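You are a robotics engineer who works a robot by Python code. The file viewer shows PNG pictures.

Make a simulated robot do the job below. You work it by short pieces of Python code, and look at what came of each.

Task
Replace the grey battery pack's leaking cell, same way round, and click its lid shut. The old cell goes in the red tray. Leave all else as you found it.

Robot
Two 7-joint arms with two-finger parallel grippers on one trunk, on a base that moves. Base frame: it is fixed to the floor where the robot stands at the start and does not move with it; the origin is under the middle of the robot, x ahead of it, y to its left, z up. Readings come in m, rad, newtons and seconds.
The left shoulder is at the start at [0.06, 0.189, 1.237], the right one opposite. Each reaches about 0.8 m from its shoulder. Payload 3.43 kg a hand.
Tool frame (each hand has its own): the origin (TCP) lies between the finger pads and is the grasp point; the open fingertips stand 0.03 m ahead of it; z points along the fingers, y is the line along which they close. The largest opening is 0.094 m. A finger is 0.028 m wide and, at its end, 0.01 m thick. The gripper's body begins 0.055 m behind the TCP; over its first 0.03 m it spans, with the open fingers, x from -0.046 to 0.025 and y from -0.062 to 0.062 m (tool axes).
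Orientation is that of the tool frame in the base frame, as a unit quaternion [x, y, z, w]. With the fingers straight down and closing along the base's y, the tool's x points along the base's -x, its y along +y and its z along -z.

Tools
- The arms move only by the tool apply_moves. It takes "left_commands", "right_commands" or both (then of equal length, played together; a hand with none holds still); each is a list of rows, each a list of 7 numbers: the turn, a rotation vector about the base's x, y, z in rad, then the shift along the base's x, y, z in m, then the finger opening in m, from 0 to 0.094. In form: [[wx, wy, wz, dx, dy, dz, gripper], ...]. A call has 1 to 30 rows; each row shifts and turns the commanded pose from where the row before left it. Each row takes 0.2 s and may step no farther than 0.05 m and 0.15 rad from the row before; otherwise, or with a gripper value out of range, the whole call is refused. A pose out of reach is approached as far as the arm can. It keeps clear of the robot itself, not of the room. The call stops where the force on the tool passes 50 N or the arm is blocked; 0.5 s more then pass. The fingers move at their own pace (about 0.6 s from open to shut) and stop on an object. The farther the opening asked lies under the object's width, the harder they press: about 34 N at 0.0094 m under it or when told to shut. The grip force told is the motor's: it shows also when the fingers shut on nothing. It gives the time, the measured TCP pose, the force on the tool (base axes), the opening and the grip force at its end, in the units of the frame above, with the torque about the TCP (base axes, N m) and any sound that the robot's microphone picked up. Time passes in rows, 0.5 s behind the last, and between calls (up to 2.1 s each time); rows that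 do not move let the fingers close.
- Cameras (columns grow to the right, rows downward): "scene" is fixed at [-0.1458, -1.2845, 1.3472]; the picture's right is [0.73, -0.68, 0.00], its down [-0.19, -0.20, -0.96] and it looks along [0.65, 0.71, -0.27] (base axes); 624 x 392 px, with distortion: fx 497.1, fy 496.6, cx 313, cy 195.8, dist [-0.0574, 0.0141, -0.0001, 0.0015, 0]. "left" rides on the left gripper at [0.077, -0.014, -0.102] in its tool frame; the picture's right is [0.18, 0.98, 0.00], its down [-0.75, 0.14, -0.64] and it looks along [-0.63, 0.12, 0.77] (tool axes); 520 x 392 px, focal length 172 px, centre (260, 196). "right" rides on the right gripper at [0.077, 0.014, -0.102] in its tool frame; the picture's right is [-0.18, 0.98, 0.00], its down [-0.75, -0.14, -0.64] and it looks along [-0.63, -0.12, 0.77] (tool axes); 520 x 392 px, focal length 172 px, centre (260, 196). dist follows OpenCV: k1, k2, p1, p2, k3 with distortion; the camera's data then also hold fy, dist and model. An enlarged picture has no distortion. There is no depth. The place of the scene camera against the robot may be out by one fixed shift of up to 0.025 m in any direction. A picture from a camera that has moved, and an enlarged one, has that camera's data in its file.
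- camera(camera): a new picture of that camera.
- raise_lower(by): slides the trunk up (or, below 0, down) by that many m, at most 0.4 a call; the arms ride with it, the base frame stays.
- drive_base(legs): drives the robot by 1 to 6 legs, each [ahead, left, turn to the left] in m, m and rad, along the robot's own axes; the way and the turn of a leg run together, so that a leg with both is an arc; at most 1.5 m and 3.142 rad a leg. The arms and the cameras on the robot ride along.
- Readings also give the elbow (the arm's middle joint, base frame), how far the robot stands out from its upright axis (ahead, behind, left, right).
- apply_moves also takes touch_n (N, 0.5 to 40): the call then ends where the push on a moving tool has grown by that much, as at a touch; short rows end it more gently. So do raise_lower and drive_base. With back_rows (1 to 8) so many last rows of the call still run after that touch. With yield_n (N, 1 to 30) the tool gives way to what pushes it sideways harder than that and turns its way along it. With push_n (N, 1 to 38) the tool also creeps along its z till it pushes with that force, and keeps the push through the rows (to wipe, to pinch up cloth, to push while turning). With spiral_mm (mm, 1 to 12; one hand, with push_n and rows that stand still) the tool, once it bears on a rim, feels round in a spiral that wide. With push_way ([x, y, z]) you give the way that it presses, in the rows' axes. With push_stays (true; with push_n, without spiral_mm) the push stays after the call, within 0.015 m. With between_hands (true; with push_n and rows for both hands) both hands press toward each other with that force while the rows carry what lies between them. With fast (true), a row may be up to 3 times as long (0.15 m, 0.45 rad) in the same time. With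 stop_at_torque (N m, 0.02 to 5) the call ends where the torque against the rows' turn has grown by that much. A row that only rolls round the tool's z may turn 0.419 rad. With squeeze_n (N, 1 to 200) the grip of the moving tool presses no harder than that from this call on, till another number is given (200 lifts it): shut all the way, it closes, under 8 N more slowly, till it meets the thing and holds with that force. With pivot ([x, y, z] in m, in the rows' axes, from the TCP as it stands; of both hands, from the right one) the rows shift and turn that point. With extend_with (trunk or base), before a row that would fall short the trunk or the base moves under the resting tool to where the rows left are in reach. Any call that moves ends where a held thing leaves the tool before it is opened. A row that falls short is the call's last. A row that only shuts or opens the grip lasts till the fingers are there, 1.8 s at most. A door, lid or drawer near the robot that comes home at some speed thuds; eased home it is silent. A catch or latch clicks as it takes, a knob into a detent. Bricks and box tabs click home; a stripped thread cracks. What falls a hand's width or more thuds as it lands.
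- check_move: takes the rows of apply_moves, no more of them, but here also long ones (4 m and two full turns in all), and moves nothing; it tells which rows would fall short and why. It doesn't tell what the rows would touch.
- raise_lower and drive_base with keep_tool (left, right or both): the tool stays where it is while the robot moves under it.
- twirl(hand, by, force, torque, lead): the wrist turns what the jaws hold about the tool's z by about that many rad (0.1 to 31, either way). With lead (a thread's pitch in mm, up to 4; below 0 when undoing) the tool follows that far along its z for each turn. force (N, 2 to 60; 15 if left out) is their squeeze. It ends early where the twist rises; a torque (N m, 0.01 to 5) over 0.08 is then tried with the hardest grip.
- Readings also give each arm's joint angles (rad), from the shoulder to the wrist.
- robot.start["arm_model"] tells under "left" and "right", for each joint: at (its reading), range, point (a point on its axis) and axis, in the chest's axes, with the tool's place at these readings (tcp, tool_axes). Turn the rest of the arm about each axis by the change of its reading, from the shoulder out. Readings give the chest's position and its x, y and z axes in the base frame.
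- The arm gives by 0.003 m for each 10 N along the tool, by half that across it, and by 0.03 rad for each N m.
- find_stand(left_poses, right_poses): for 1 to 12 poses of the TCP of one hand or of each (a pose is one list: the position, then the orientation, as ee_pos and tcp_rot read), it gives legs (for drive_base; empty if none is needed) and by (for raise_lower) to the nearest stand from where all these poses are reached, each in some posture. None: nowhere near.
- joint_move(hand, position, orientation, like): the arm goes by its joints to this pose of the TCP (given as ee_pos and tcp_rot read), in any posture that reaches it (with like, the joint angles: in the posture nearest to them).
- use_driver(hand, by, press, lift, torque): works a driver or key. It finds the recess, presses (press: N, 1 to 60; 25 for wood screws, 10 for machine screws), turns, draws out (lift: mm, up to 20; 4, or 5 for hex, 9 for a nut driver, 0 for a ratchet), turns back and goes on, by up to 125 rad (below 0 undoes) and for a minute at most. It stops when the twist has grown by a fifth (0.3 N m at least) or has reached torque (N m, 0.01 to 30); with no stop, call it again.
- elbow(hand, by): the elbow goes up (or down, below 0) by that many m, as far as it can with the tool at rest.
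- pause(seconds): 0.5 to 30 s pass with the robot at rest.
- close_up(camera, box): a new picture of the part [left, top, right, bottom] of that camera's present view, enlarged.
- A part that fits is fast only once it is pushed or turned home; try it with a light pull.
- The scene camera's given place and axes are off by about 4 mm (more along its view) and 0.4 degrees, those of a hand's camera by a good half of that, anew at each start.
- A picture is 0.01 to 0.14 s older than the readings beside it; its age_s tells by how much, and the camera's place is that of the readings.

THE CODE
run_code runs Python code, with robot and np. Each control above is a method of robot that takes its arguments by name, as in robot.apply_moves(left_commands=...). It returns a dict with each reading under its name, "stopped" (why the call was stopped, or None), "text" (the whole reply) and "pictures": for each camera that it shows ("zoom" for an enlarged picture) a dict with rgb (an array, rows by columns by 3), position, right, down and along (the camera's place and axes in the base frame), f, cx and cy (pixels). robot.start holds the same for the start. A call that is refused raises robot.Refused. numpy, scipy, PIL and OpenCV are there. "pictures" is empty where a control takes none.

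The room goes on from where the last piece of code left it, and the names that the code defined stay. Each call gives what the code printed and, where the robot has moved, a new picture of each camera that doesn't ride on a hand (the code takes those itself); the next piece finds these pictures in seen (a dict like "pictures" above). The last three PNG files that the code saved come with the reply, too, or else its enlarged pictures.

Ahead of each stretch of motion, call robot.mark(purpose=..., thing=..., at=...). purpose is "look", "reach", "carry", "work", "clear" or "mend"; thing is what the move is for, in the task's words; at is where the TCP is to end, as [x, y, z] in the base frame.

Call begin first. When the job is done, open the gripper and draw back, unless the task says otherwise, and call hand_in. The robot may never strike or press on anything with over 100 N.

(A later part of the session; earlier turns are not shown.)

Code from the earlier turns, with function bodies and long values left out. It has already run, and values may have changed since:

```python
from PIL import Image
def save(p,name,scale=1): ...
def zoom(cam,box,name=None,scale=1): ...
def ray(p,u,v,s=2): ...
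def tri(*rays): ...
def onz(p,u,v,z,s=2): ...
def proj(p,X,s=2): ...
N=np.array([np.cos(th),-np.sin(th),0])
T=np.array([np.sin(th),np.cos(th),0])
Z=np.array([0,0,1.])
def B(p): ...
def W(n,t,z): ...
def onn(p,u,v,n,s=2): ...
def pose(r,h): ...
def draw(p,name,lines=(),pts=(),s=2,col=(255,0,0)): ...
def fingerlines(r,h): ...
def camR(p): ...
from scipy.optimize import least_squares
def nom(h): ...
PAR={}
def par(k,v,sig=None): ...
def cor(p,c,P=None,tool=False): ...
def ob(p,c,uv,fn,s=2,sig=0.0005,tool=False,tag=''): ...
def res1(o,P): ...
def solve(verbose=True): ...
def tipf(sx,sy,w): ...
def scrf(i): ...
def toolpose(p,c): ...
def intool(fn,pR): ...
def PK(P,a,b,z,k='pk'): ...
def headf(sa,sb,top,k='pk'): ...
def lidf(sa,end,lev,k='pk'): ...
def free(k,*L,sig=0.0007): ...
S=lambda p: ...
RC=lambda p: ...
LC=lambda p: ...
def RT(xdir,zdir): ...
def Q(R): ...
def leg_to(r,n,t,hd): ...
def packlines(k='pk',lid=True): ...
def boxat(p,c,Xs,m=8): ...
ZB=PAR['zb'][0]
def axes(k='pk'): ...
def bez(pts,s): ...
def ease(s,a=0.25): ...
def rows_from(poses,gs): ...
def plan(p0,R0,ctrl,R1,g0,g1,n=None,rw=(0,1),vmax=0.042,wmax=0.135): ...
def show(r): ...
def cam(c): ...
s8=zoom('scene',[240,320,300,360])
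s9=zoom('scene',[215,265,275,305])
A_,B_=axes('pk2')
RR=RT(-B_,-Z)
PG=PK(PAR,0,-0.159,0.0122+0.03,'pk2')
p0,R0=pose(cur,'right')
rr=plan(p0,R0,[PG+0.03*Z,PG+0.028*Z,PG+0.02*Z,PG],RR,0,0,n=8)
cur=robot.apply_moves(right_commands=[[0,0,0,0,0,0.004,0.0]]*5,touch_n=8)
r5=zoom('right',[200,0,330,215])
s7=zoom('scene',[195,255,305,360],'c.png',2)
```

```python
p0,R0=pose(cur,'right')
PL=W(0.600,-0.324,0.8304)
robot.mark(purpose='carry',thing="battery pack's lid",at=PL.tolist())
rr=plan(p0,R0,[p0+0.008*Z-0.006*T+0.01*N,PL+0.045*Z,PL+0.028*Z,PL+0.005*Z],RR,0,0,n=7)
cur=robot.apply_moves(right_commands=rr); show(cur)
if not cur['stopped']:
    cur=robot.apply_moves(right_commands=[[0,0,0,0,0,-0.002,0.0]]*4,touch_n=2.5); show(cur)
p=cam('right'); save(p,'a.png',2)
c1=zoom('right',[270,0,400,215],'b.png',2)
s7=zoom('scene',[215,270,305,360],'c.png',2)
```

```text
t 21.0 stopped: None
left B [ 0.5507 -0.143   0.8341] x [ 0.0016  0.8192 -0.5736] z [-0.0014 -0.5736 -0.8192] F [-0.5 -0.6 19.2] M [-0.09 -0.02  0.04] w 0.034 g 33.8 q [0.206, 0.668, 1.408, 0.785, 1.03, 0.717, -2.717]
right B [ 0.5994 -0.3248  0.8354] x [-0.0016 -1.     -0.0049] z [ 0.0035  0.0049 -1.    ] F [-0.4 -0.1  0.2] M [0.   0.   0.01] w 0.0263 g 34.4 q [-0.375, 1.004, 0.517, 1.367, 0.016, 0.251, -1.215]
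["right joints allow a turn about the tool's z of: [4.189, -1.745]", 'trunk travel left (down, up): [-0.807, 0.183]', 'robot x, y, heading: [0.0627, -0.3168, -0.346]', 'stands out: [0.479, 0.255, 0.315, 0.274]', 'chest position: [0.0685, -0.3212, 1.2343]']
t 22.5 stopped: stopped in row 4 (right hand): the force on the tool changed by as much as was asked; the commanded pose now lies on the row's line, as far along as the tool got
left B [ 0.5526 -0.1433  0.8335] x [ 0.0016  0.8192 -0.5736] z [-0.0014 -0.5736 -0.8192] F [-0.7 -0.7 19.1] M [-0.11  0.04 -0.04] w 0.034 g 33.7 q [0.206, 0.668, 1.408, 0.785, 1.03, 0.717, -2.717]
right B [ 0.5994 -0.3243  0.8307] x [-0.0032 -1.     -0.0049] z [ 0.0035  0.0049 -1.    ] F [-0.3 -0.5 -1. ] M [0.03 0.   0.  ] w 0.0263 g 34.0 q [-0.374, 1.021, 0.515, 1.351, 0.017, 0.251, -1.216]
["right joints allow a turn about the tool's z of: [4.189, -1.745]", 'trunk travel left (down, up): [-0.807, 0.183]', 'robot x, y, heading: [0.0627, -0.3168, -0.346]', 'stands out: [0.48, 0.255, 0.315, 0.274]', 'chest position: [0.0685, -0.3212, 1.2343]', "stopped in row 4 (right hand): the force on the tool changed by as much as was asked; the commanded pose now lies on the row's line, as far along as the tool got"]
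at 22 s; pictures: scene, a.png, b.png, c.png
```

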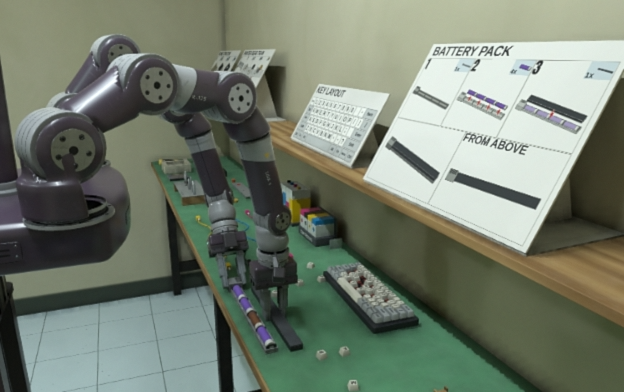

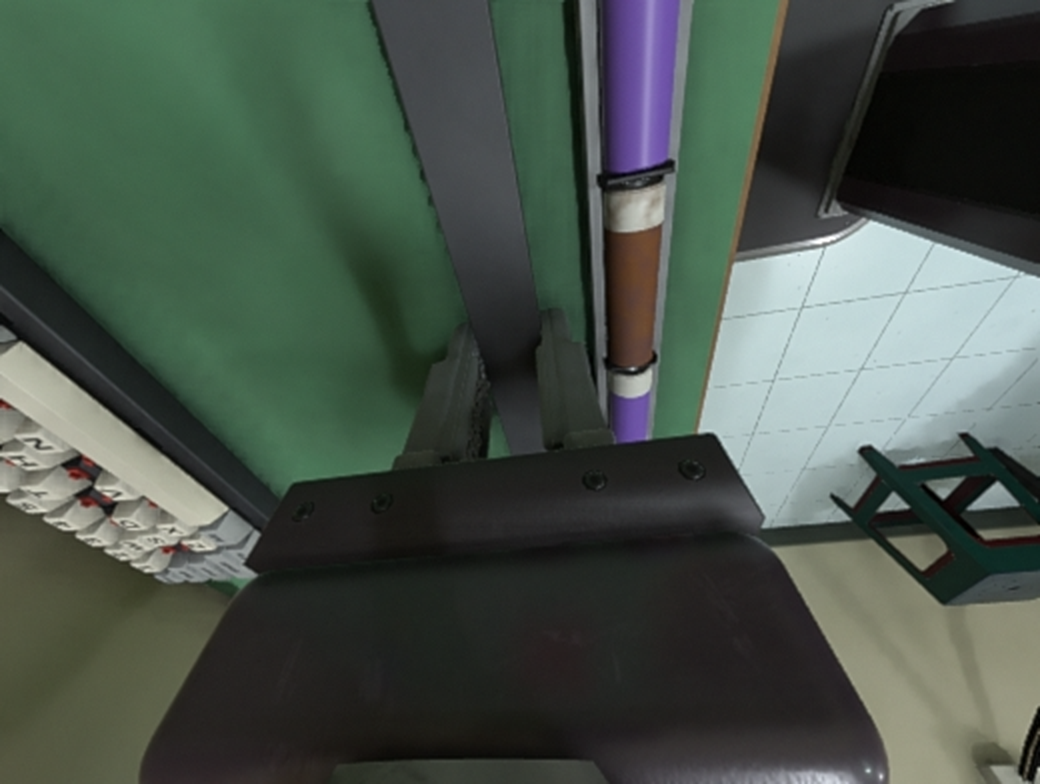

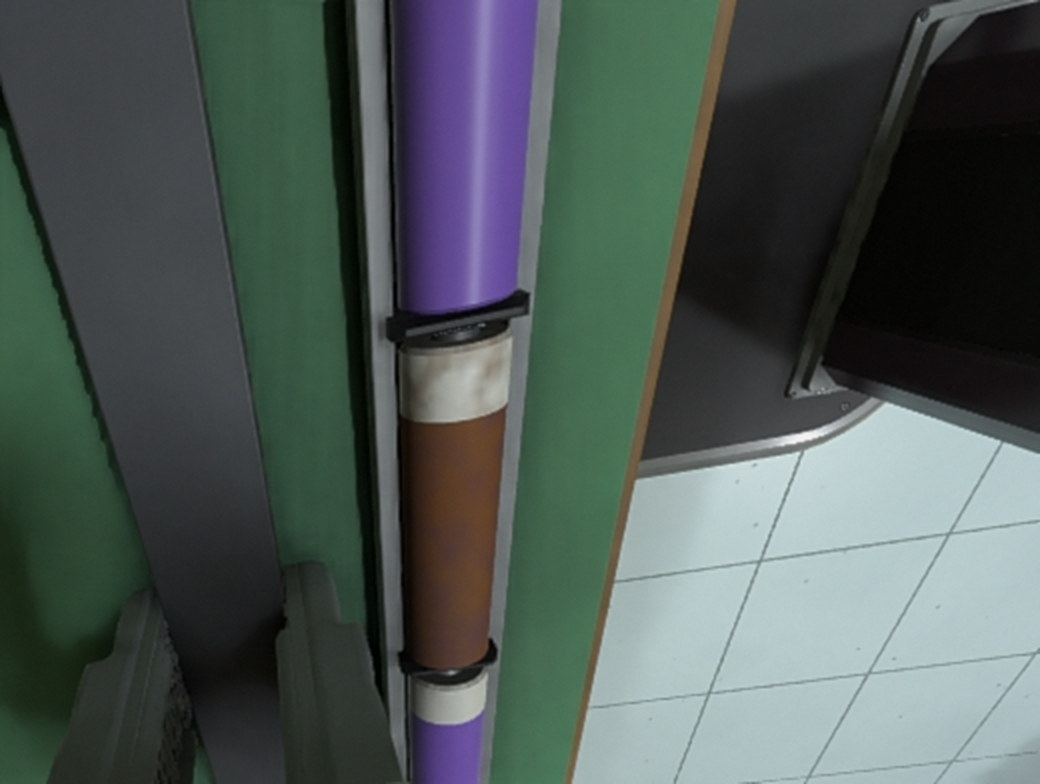

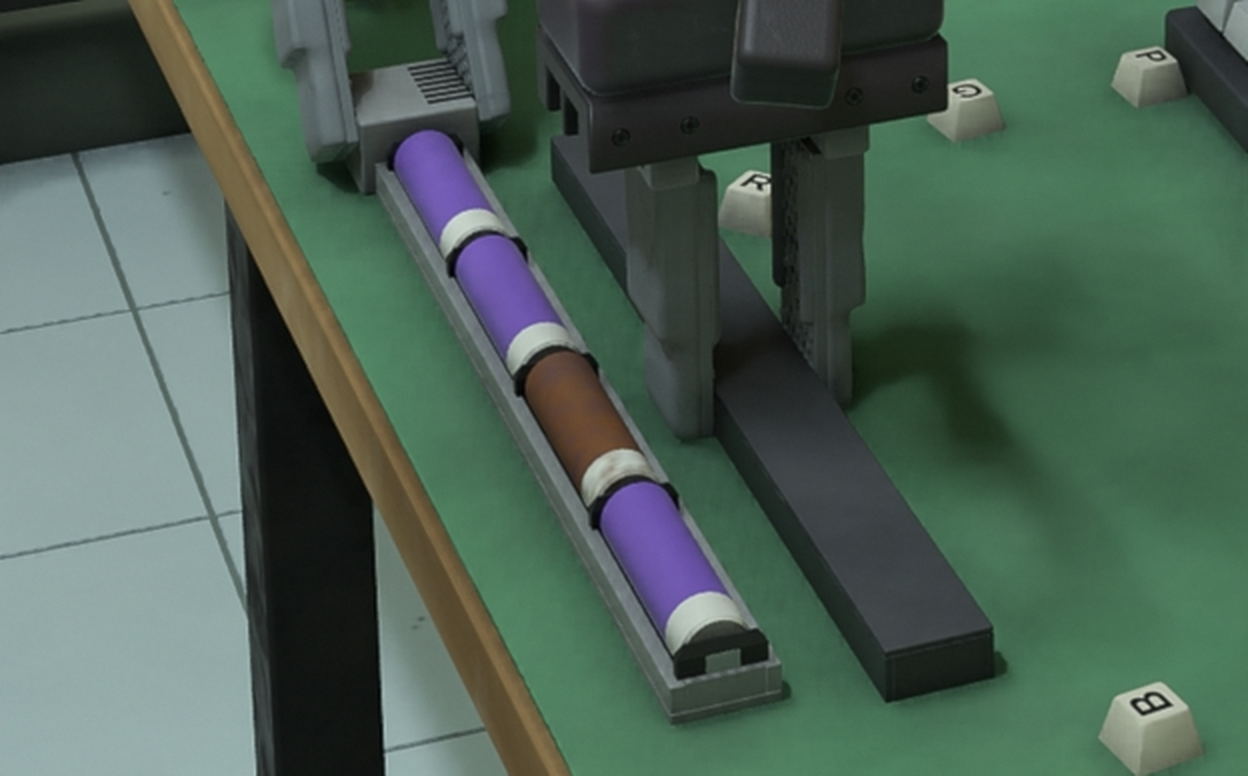

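```python
LIDP=pose(cur,'right')
c2=zoom('right',[290,70,350,125],'a.png',2)
c3=zoom('right',[290,160,342,200],'b.png',2)
s11=zoom('scene',[235,295,275,335],'c.png',2)
def PB(X,k='pk2'):
    a,b=axes(k); d=np.array(X)-PK(PAR,0,0,0,k); return np.array([d@a,d@b,d[2]])
print(PB(toolpose(c2,'right')[0]),PB(LIDP[0]))
```

```text
[ 0.0498 -0.1684  0.0319] [ 0.0481 -0.1684  0.0315]
at 22 s; pictures: a.png, b.png, c.png
```

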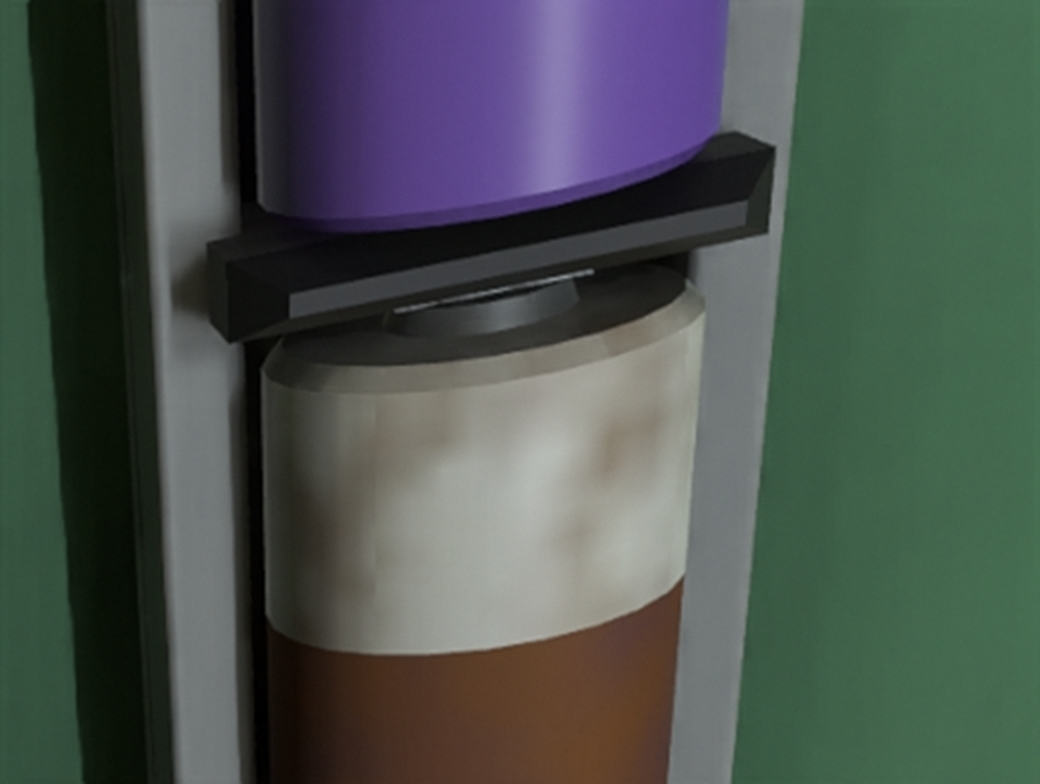

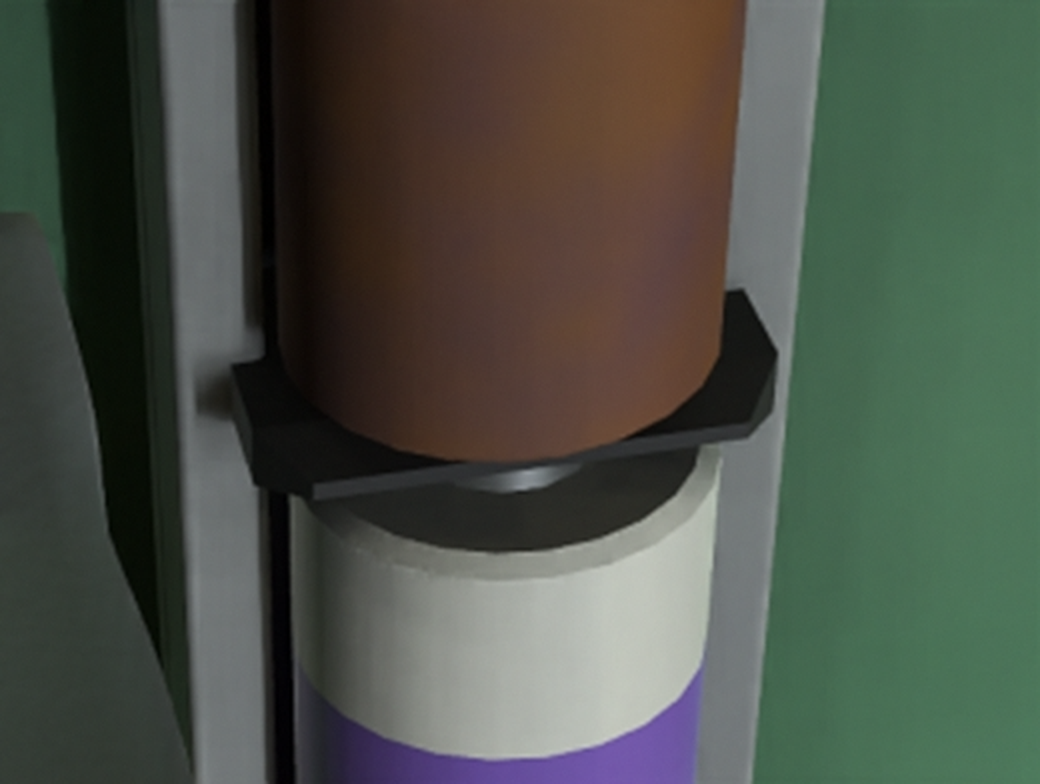

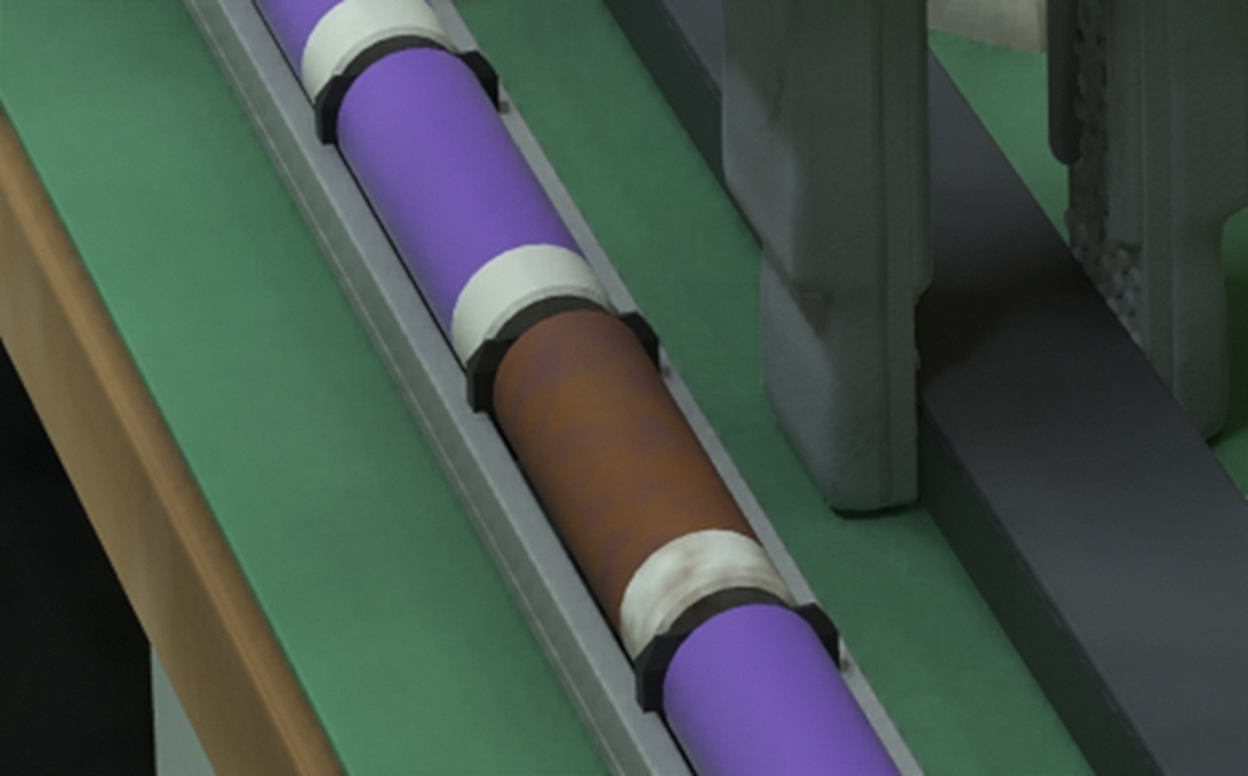

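```python
print('div3 top far',PB(tri(ray(RC(c2),745,213),ray(S(s11),657,638))[0]),tri(ray(RC(c2),745,213),ray(S(s11),657,638))[1])
print('div3 top near',PB(tri(ray(RC(c2),290,305),ray(S(s11),817,604))[0]))
print('div2 top',PB(tri(ray(RC(c3),747,430),ray(S(s11),486,341))[0]),PB(tri(ray(RC(c3),314,492),ray(S(s11),638,312))[0]))
zt=ZB+0.0097
for nm,p,uvs in (('c2',RC(c2),[(207,243),(737,131),(140,0),(175,780),(803,0),(735,780),(236,0),(252,780)]),('c3',RC(c3),[(231,365),(743,289),(160,0),(825,0),(257,0)]),('s',S(s11),[(645,712),(475,412),(322,144),(215,0),(660,775)])):
    print(nm,[PB(onz(p,u,v,zt)) for u,v in uvs])
def circ(c,ax,r=0.009,n=24):
    ax=np.array(ax)/np.linalg.norm(ax); u=np.cross(ax,Z); u/=np.linalg.norm(u); v=np.cross(ax,u)
    return [c+r*(np.cos(a)*u+np.sin(a)*v) for a in np.linspace(0,2*np.pi,n+1)]
def fitcirc(L,x0,rad=None):
    def f(x):
        out=[]
        for p,uvs in L:
            for uv in uvs:
                o,d=ray(p,*uv); o=PB(o); d=np.array([d@A_,d@B_,d[2]]); X=o+d*(x[1]-o[1])/d[1]
                out.append((np.hypot(X[0]-x[0],X[2]-x[2])-(rad or x[3]))*abs(d[1]))
        return out
    s=least_squares(f,x0); return s.x,np.abs(s.fun).max()
print(fitcirc([(RC(c2),[(275,628),(330,649),(400,655),(480,650),(570,632),(640,606),(680,581)]),(S(s11),[(622,600),(640,565),(675,539),(715,530),(750,537)])],[0,-0.215,0.012,0.009]))
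print(fitcirc([(RC(c3),[(305,684),(350,725),(430,752),(500,760),(580,750),(650,720),(698,672)]),(S(s11),[(454,312),(470,278),(505,252),(540,244),(578,252)])],[0,-0.145,0.012,0.009]))
```

```text
div3 top far [-0.0082 -0.2264  0.0168] [0.0002, 0.0002]
div3 top near [ 0.0098 -0.2264  0.0168]
div2 top [-0.0082 -0.1569  0.0166] [ 0.0099 -0.1567  0.0163]
c2 [array([ 0.0122, -0.2282,  0.0096]), array([-0.0099, -0.2282,  0.0096]), array([ 0.0146, -0.2372,  0.0096]), array([ 0.0147, -0.2058,  0.0096]), array([-0.0122, -0.2324,  0.0096]), array([-0.0124, -0.2008,  0.0096]), array([ 0.0107, -0.2365,  0.0096]), array([ 0.0109, -0.2051,  0.0096])]
c3 [array([ 0.0122, -0.1592,  0.0096]), array([-0.0099, -0.1593,  0.0096]), array([ 0.0145, -0.1779,  0.0096]), array([-0.0122, -0.173 ,  0.0096]), array([ 0.0106, -0.1772,  0.0096])]
s [array([-0.0106, -0.2286,  0.0096]), array([-0.0105, -0.1599,  0.0096]), array([-0.0106, -0.0911,  0.0096]), array([-0.0135, -0.0497,  0.0096]), array([-0.0126, -0.2412,  0.0096])]
(array([ 0.0005, -0.2125,  0.0108,  0.0094]), np.float64(0.000134509237635863))
(array([ 0.0007, -0.1427,  0.0104,  0.0094]), np.float64(9.250119363479338e-05))
at 22 s; pictures: none, as the robot has not moved
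```

```python
PC=PK(PAR,0.0003,-0.192,0.0097+0.03,'pk2')
p0,R0=pose(cur,'right'); p0=(p0+toolpose(c2,'right')[0])/2
robot.mark(purpose='clear',thing="battery pack's lid",at=(p0+0.028*Z).tolist())
cur=robot.apply_moves(right_commands=[[0,0,0,0,0,0,0.034]]); 
robot.mark(purpose='reach',thing="leaking cell",at=PC.tolist())
rr=plan(p0,R0,[p0+0.03*Z,p0+0.045*Z,PC+0.03*Z,PC+0.022*Z,PC+0.007*Z],RR,0.034,0.034,n=9)
tr=np.array([PB(x) for x in p0+np.cumsum(np.array(rr)[:,3:6],0)]); print(tr)
for i in range(4,9): rr[i][6]=0.0225
cur=robot.apply_moves(right_commands=rr); show(cur); print(PB(pose(cur,'right')[0]))
c4=zoom('right',[215,105,305,215]); draw(RC(c4),'a.png',packlines('pk2',False)); print(PB(toolpose(c4,'right')[0]))
s11=zoom('scene',[235,300,280,340]); draw(S(s11),'c.png',fingerlines(cur,'right'))
```

```text
[[ 0.0489 -0.1684  0.0365]
 [ 0.048  -0.1688  0.0487]
 [ 0.0424 -0.1716  0.061 ]
 [ 0.0313 -0.177   0.0668]
 [ 0.018  -0.1834  0.0669]
 [ 0.0069 -0.1888  0.0627]
 [ 0.0012 -0.1916  0.0555]
 [ 0.0003 -0.192   0.0491]
 [ 0.0003 -0.192   0.0467]]
t 25.2 stopped: None
left B [ 0.5526 -0.1433  0.8335] x [ 0.0016  0.8192 -0.5736] z [-0.0014 -0.5736 -0.8192] F [-1.4 -0.6 18.4] M [-0.1   0.06 -0.04] w 0.034 g 33.8 q [0.206, 0.668, 1.408, 0.785, 1.03, 0.717, -2.717]
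right B [ 0.5517 -0.3488  0.8452] x [-0.0033 -1.     -0.0035] z [-0.0049  0.0035 -1.    ] F [-0.8 -0.6  0. ] M [-0.    0.01 -0.02] w 0.0221 g 0.0 q [-0.36, 0.866, 0.627, 1.546, 0.04, 0.106, -1.253]
["right joints allow a turn about the tool's z of: [6.283, -1.745]", 'trunk travel left (down, up): [-0.807, 0.183]', 'robot x, y, heading: [0.0627, -0.3168, -0.346]', 'stands out: [0.431, 0.255, 0.315, 0.273]', 'chest position: [0.0685, -0.3212, 1.2343]']
[ 0.0004 -0.193   0.046 ]
[ 0.0013 -0.193   0.0468]
at 25 s; pictures: scene, a.png, c.png
```

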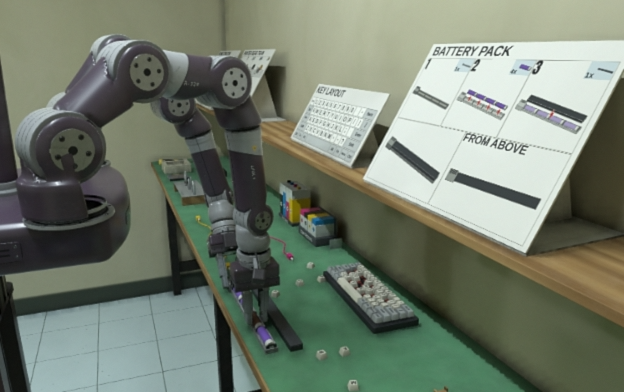

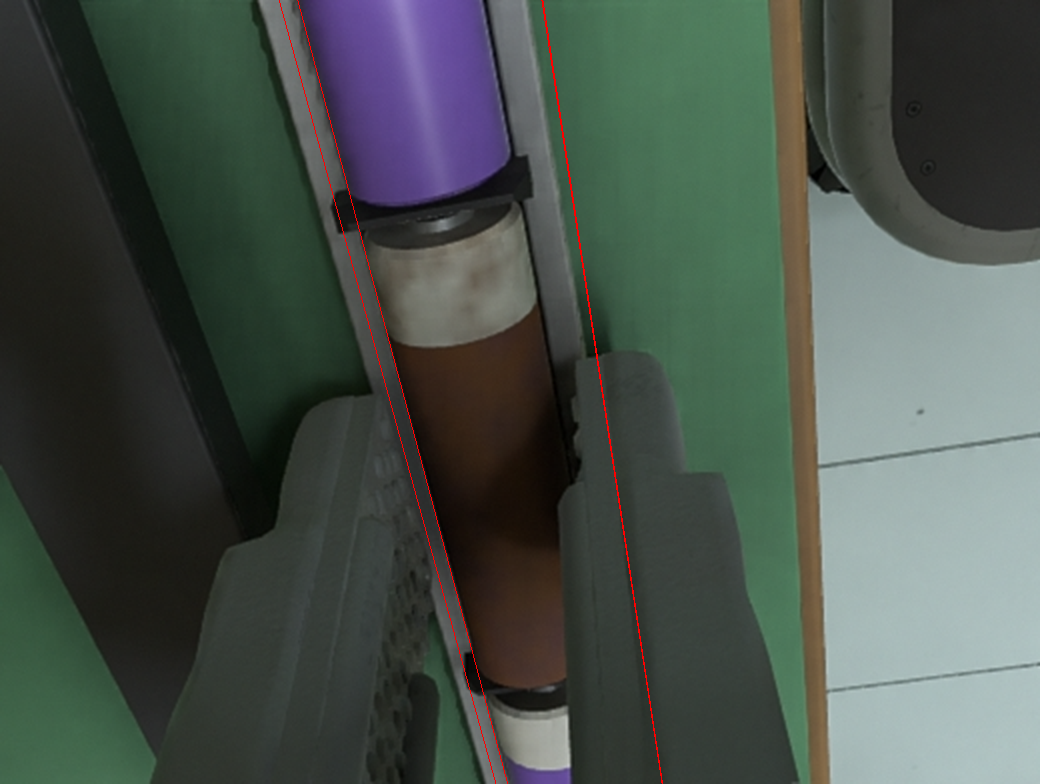

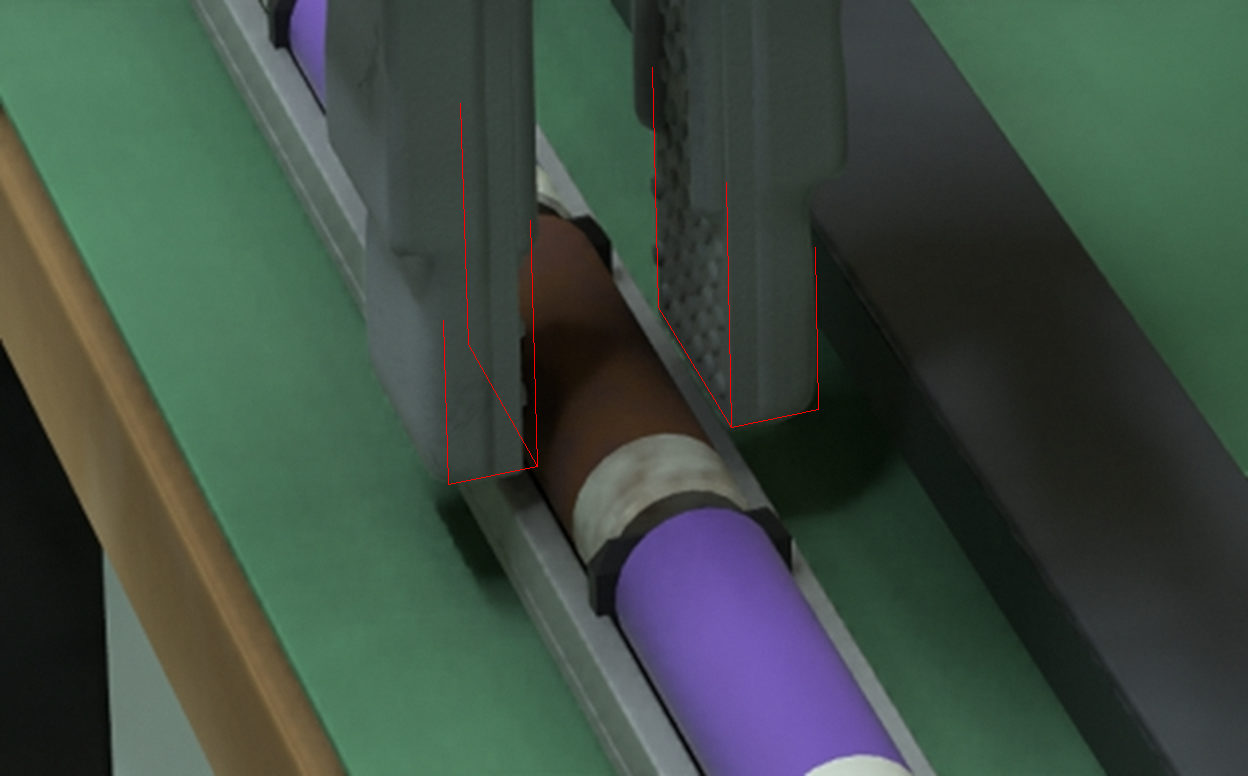

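```python
d=0.0006*A_+0.0007*B_
cur=robot.apply_moves(right_commands=[[0,0,0,d[0],d[1],-0.003,0.0225]]+[[0,0,0,0,0,-0.0015,0.0225]]*4,touch_n=3); show(cur); print(PB(pose(cur,'right')[0]))
c4=zoom('right',[215,105,305,215]); draw(RC(c4),'a.png'); print(PB(toolpose(c4,'right')[0]))
s11=zoom('scene',[235,300,280,340]); draw(S(s11),'c.png')
```

```text
t 26.7 stopped: stopped in row 5 (right hand): the force on the tool changed by as much as was asked; the commanded pose now lies on the row's line, as far along as the tool got
left B [ 0.5527 -0.1433  0.8335] x [ 0.0016  0.8192 -0.5736] z [-0.0014 -0.5736 -0.8192] F [ 0.1  0.  19.4] M [-0.08  0.05 -0.01] w 0.034 g 34.1 q [0.206, 0.668, 1.407, 0.785, 1.03, 0.717, -2.716]
right B [ 0.5513 -0.3479  0.8409] x [-0.0033 -1.     -0.0018] z [-0.0061  0.0018 -1.    ] F [0.1 0.3 2.4] M [-0.01  0.02  0.02] w 0.0219 g 0.0 q [-0.361, 0.883, 0.627, 1.532, 0.037, 0.103, -1.25]
["right joints allow a turn about the tool's z of: [6.283, -1.745]", 'trunk travel left (down, up): [-0.807, 0.183]', 'robot x, y, heading: [0.0627, -0.3168, -0.346]', 'stands out: [0.431, 0.255, 0.315, 0.273]', 'chest position: [0.0682, -0.3211, 1.2343]', "stopped in row 5 (right hand): the force on the tool changed by as much as was asked; the commanded pose now lies on the row's line, as far along as the tool got"]
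[ 0.     -0.1921  0.0417]
[ 0.0005 -0.1927  0.042 ]
at 27 s; pictures: scene, a.png, c.png
```

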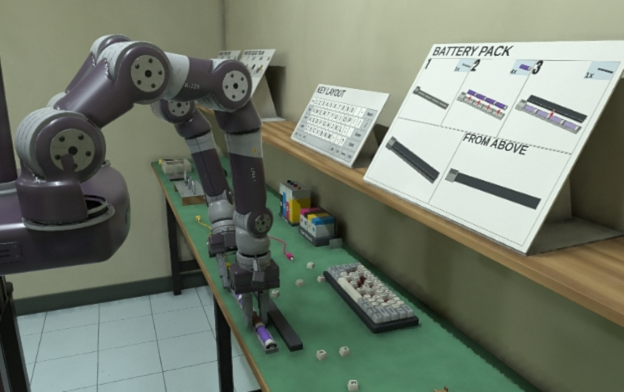

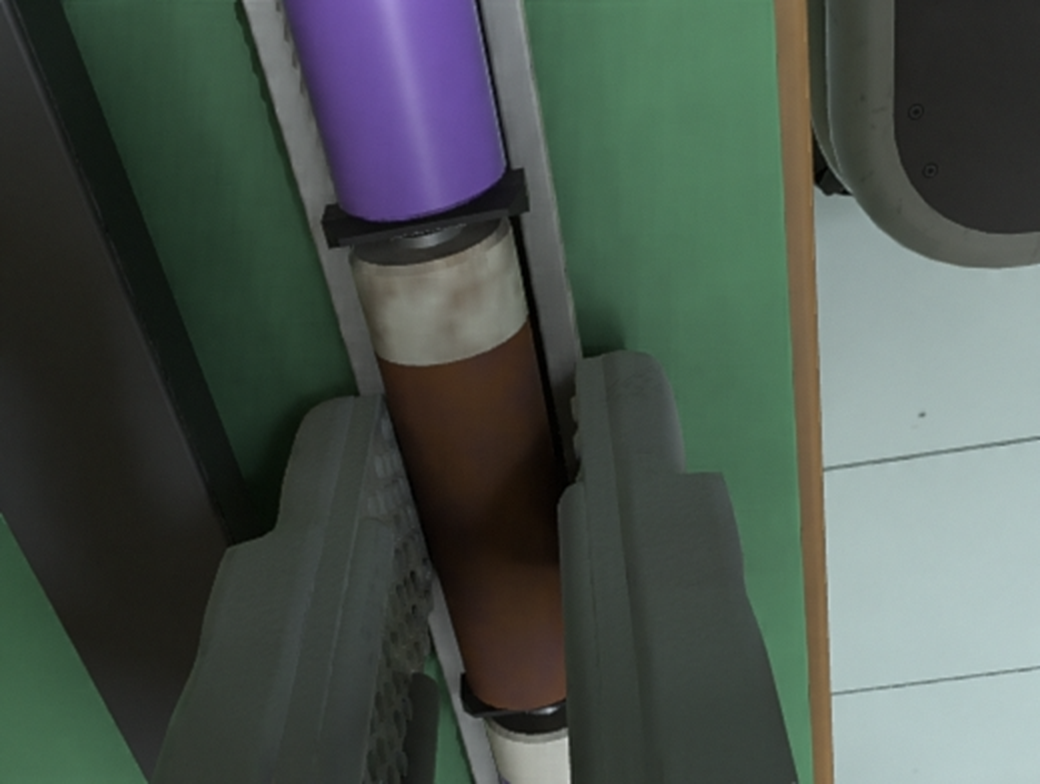

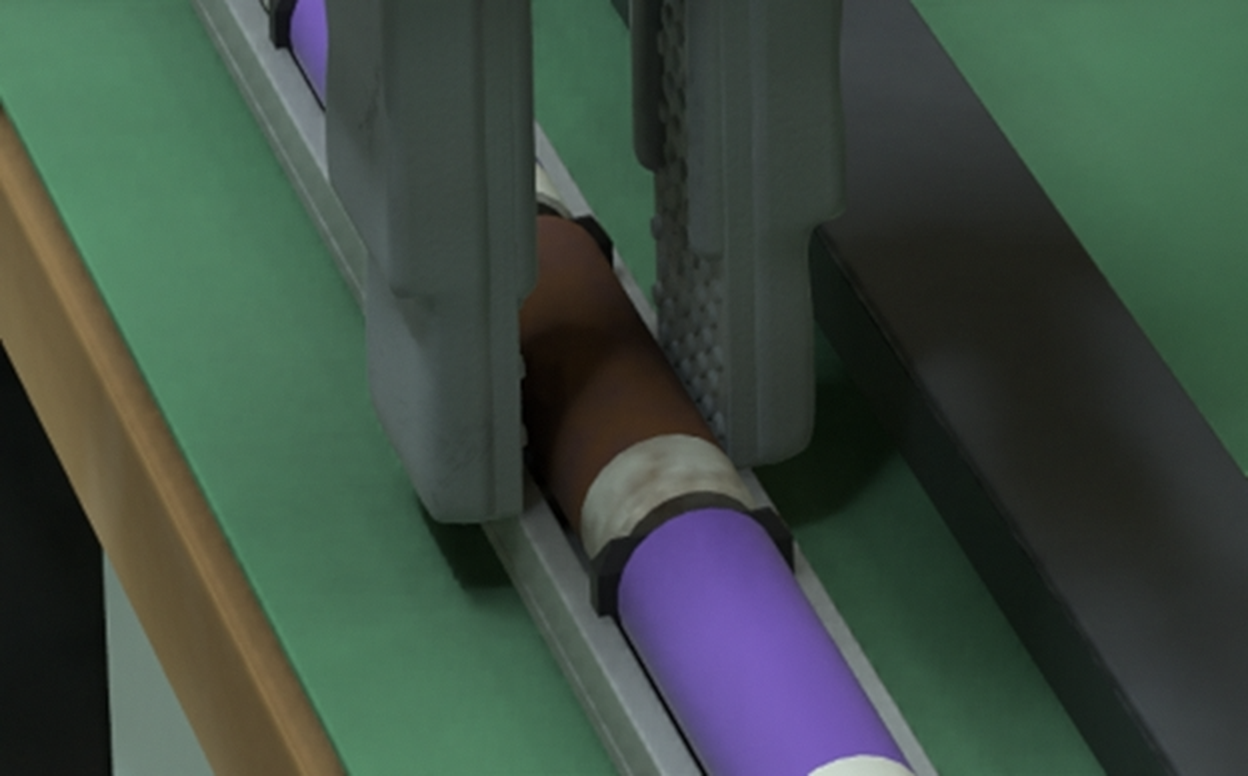

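```python
RTl=lambda p:cor(p,'right',tool=True)
def ont(p,u,v,z,s=2): return onz(RTl(p),u,v,z,s)
for z in (0.030,0.032):
    print(z,[ont(c4,u,v,z) for u,v in [(243,0),(357,395),(522,0),(582,355)]])
print('cell',[ont(c4,u,v,0.031) for u,v in [(378,358),(529,322),(556,450)]])
print('tips',[ont(c4,u,v,0.03) for u,v in [(384,393),(577,360)]])
print('div',[ont(c4,u,v,0.032) for u,v in [(325,207),(523,168),(462,675)]])
```

```text
0.03 [array([ 0.0575, -0.0142,  0.03  ]), array([ 0.0141, -0.0144,  0.03  ]), array([0.0526, 0.0126, 0.03  ]), array([0.0144, 0.0129, 0.03  ])]
0.032 [array([ 0.0571, -0.0147,  0.032 ]), array([ 0.0131, -0.0149,  0.032 ]), array([0.0522, 0.0125, 0.032 ]), array([0.0134, 0.0128, 0.032 ])]
cell [array([ 0.0179, -0.011 ,  0.031 ]), array([0.0191, 0.0074, 0.031 ]), array([0.0018, 0.0078, 0.031 ])]
tips [array([ 0.0138, -0.0112,  0.03  ]), array([0.0139, 0.0122, 0.03  ])]
div [array([ 0.0359, -0.0124,  0.032 ]), array([0.0361, 0.0097, 0.032 ]), array([-0.0331, -0.0117,  0.032 ])]
at 27 s; pictures: none, as the robot has not moved
```

```python
d=0.0017*A_
cur=robot.apply_moves(right_commands=[[0,0,0,d[0],d[1],0,0.0225]]+[[0,0,0,0,0,-0.001,0.0225]]*4,touch_n=3); show(cur); print(PB(pose(cur,'right')[0]))
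c4=zoom('right',[215,105,305,215]); draw(RC(c4),'a.png'); print(PB(toolpose(c4,'right')[0]))
s11=zoom('scene',[235,300,280,340]); draw(S(s11),'c.png')
```

```text
t 28.0 stopped: stopped in row 4 (right hand): the force on the tool changed by as much as was asked; the commanded pose now lies on the row's line, as far along as the tool got
left B [ 0.5527 -0.1433  0.8335] x [ 0.0003  0.8164 -0.5774] z [-0.0017 -0.5774 -0.8164] F [ 0.2 -0.2 16.9] M [-0.09  0.03  0.04] w 0.034 g 33.8 q [0.206, 0.668, 1.408, 0.785, 1.031, 0.717, -2.717]
right B [ 0.5528 -0.3483  0.8407] x [-0.0033 -1.     -0.0018] z [-0.0061  0.0018 -1.    ] F [-0.4  1.   1.9] M [-0.01 -0.   -0.01] w 0.0219 g 0.1 q [-0.36, 0.887, 0.623, 1.527, 0.035, 0.108, -1.248]
["right joints allow a turn about the tool's z of: [6.109, -1.745]", 'trunk travel left (down, up): [-0.807, 0.183]', 'robot x, y, heading: [0.0627, -0.3168, -0.346]', 'stands out: [0.432, 0.255, 0.315, 0.273]', 'chest position: [0.0683, -0.3211, 1.2343]', "stopped in row 4 (right hand): the force on the tool changed by as much as was asked; the commanded pose now lies on the row's line, as far along as the tool got"]
[ 0.0015 -0.1925  0.0415]
[ 0.003  -0.1917  0.0409]
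at 28 s; pictures: scene, a.png, c.png
```

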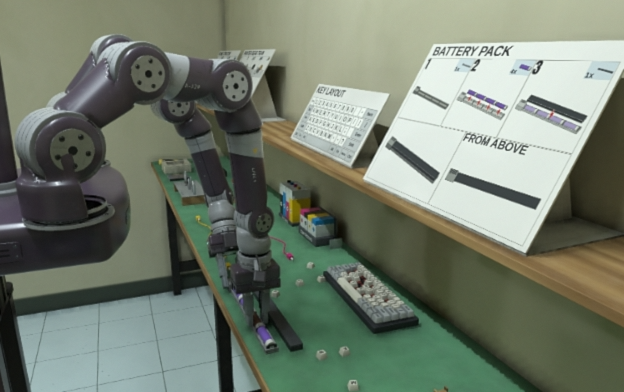

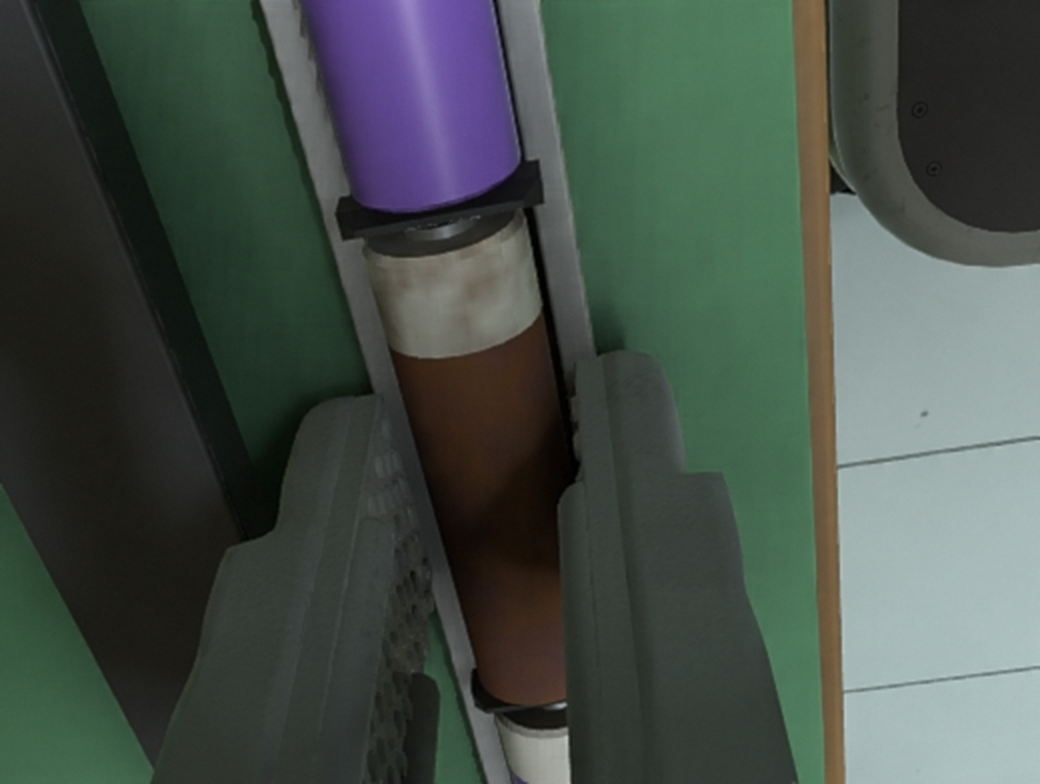

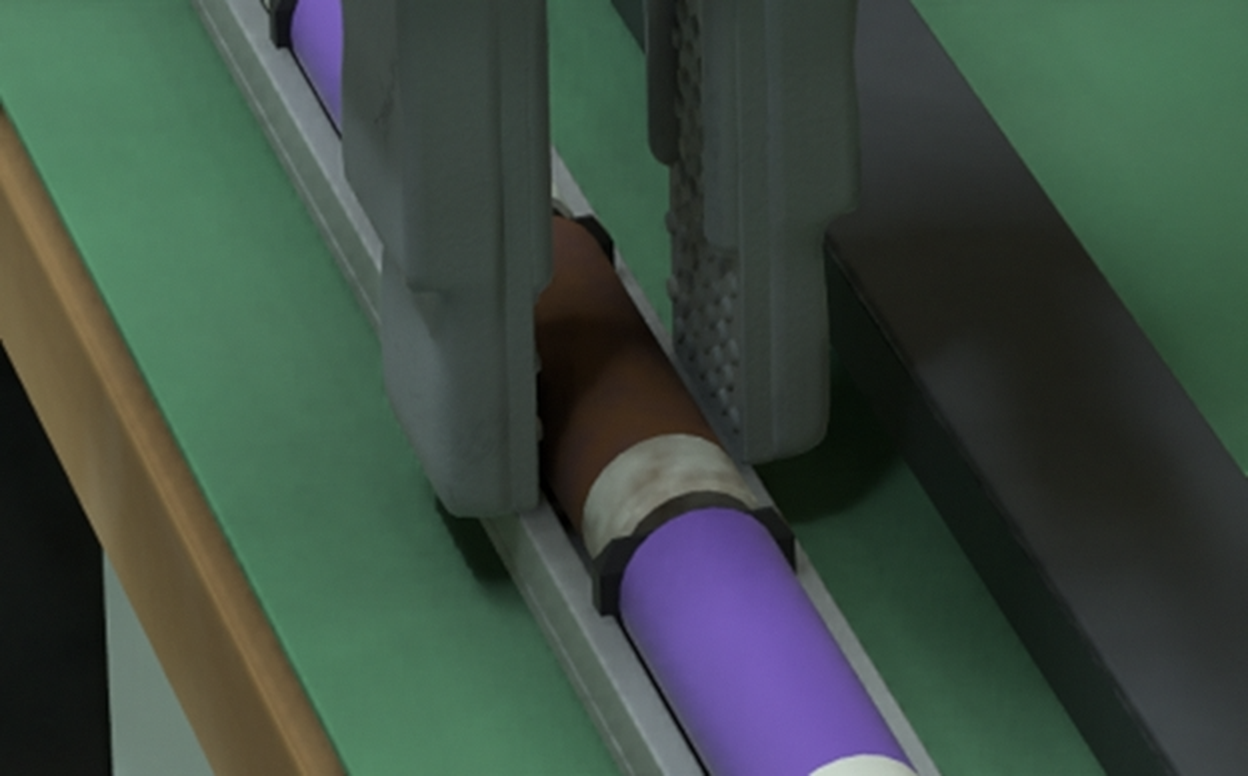

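```python
o,d=ray(S(s11),539,508); o=PB(o); d=np.array([d@A_,d@B_,d[2]]); print('tip in scene',o+d*(-0.2058-o[1])/d[1])
robot.mark(purpose='work',thing="leaking cell: take it out of the pack",at=(PC+0.025*Z).tolist())
cur=robot.apply_moves(right_commands=[[0,0,0,0,0,0,0.0]],squeeze_n=20); show(cur)
CELLG=pose(cur,'right')
cg0=zoom('right',[215,105,305,215]); draw(RC(cg0),'a.png')
if not cur['stopped'] and cur['right_width']>0.016:
    cur=robot.apply_moves(right_commands=[[0,0,0,0,0,0.002,0.0]]*2+[[0,0,0,0,0,0.005,0.0]]*4,touch_n=10); show(cur)
c4=zoom('right',[215,105,305,215]); draw(RC(c4),'b.png')
s11=zoom('scene',[225,285,295,355]); draw(S(s11),'c.png')
```

```text
tip in scene [-0.0105 -0.2058  0.0102]
t 28.5 stopped: None
left B [ 0.5527 -0.1433  0.8335] x [ 0.0005  0.8189 -0.574 ] z [-0.001  -0.574  -0.8189] F [-0.7 -0.8 18.7] M [-0.03  0.01  0.06] w 0.034 g 33.9 q [0.206, 0.668, 1.408, 0.785, 1.033, 0.716, -2.717]
right B [ 0.5533 -0.3484  0.8407] x [-0.0033 -1.     -0.0002] z [-0.0072  0.0002 -1.    ] F [-0.7 -0.   1.9] M [-0.01  0.03 -0.01] w 0.017 g 18.9 q [-0.361, 0.888, 0.62, 1.525, 0.024, 0.112, -1.237]
["right joints allow a turn about the tool's z of: [6.109, -1.745]", 'trunk travel left (down, up): [-0.807, 0.183]', 'robot x, y, heading: [0.0627, -0.3168, -0.346]', 'stands out: [0.433, 0.255, 0.315, 0.273]', 'chest position: [0.0683, -0.3211, 1.2343]']
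t 30.1 stopped: None
left B [ 0.5528 -0.1432  0.8334] x [-0.0002  0.8171 -0.5765] z [-0.0032 -0.5765 -0.8171] F [-0.2 -1.1 18.7] M [-0.12 -0.01  0.05] w 0.034 g 34.6 q [0.208, 0.67, 1.408, 0.785, 1.031, 0.717, -2.717]
right B [ 0.5548 -0.348   0.8648] x [-0.0033 -1.     -0.0018] z [-0.0061  0.0018 -1.    ] F [ 0.4 -0.9 -0.9] M [ 0.06  0.02 -0.03] w 0.017 g 19.4 q [-0.36, 0.812, 0.616, 1.581, 0.024, 0.138, -1.237]
["right joints allow a turn about the tool's z of: [4.189, -1.745]", 'trunk travel left (down, up): [-0.807, 0.183]', 'robot x, y, heading: [0.0627, -0.3168, -0.346]', 'stands out: [0.433, 0.255, 0.316, 0.273]', 'chest position: [0.0684, -0.3211, 1.2343]']
at 30 s; pictures: scene, a.png, b.png, c.png
```

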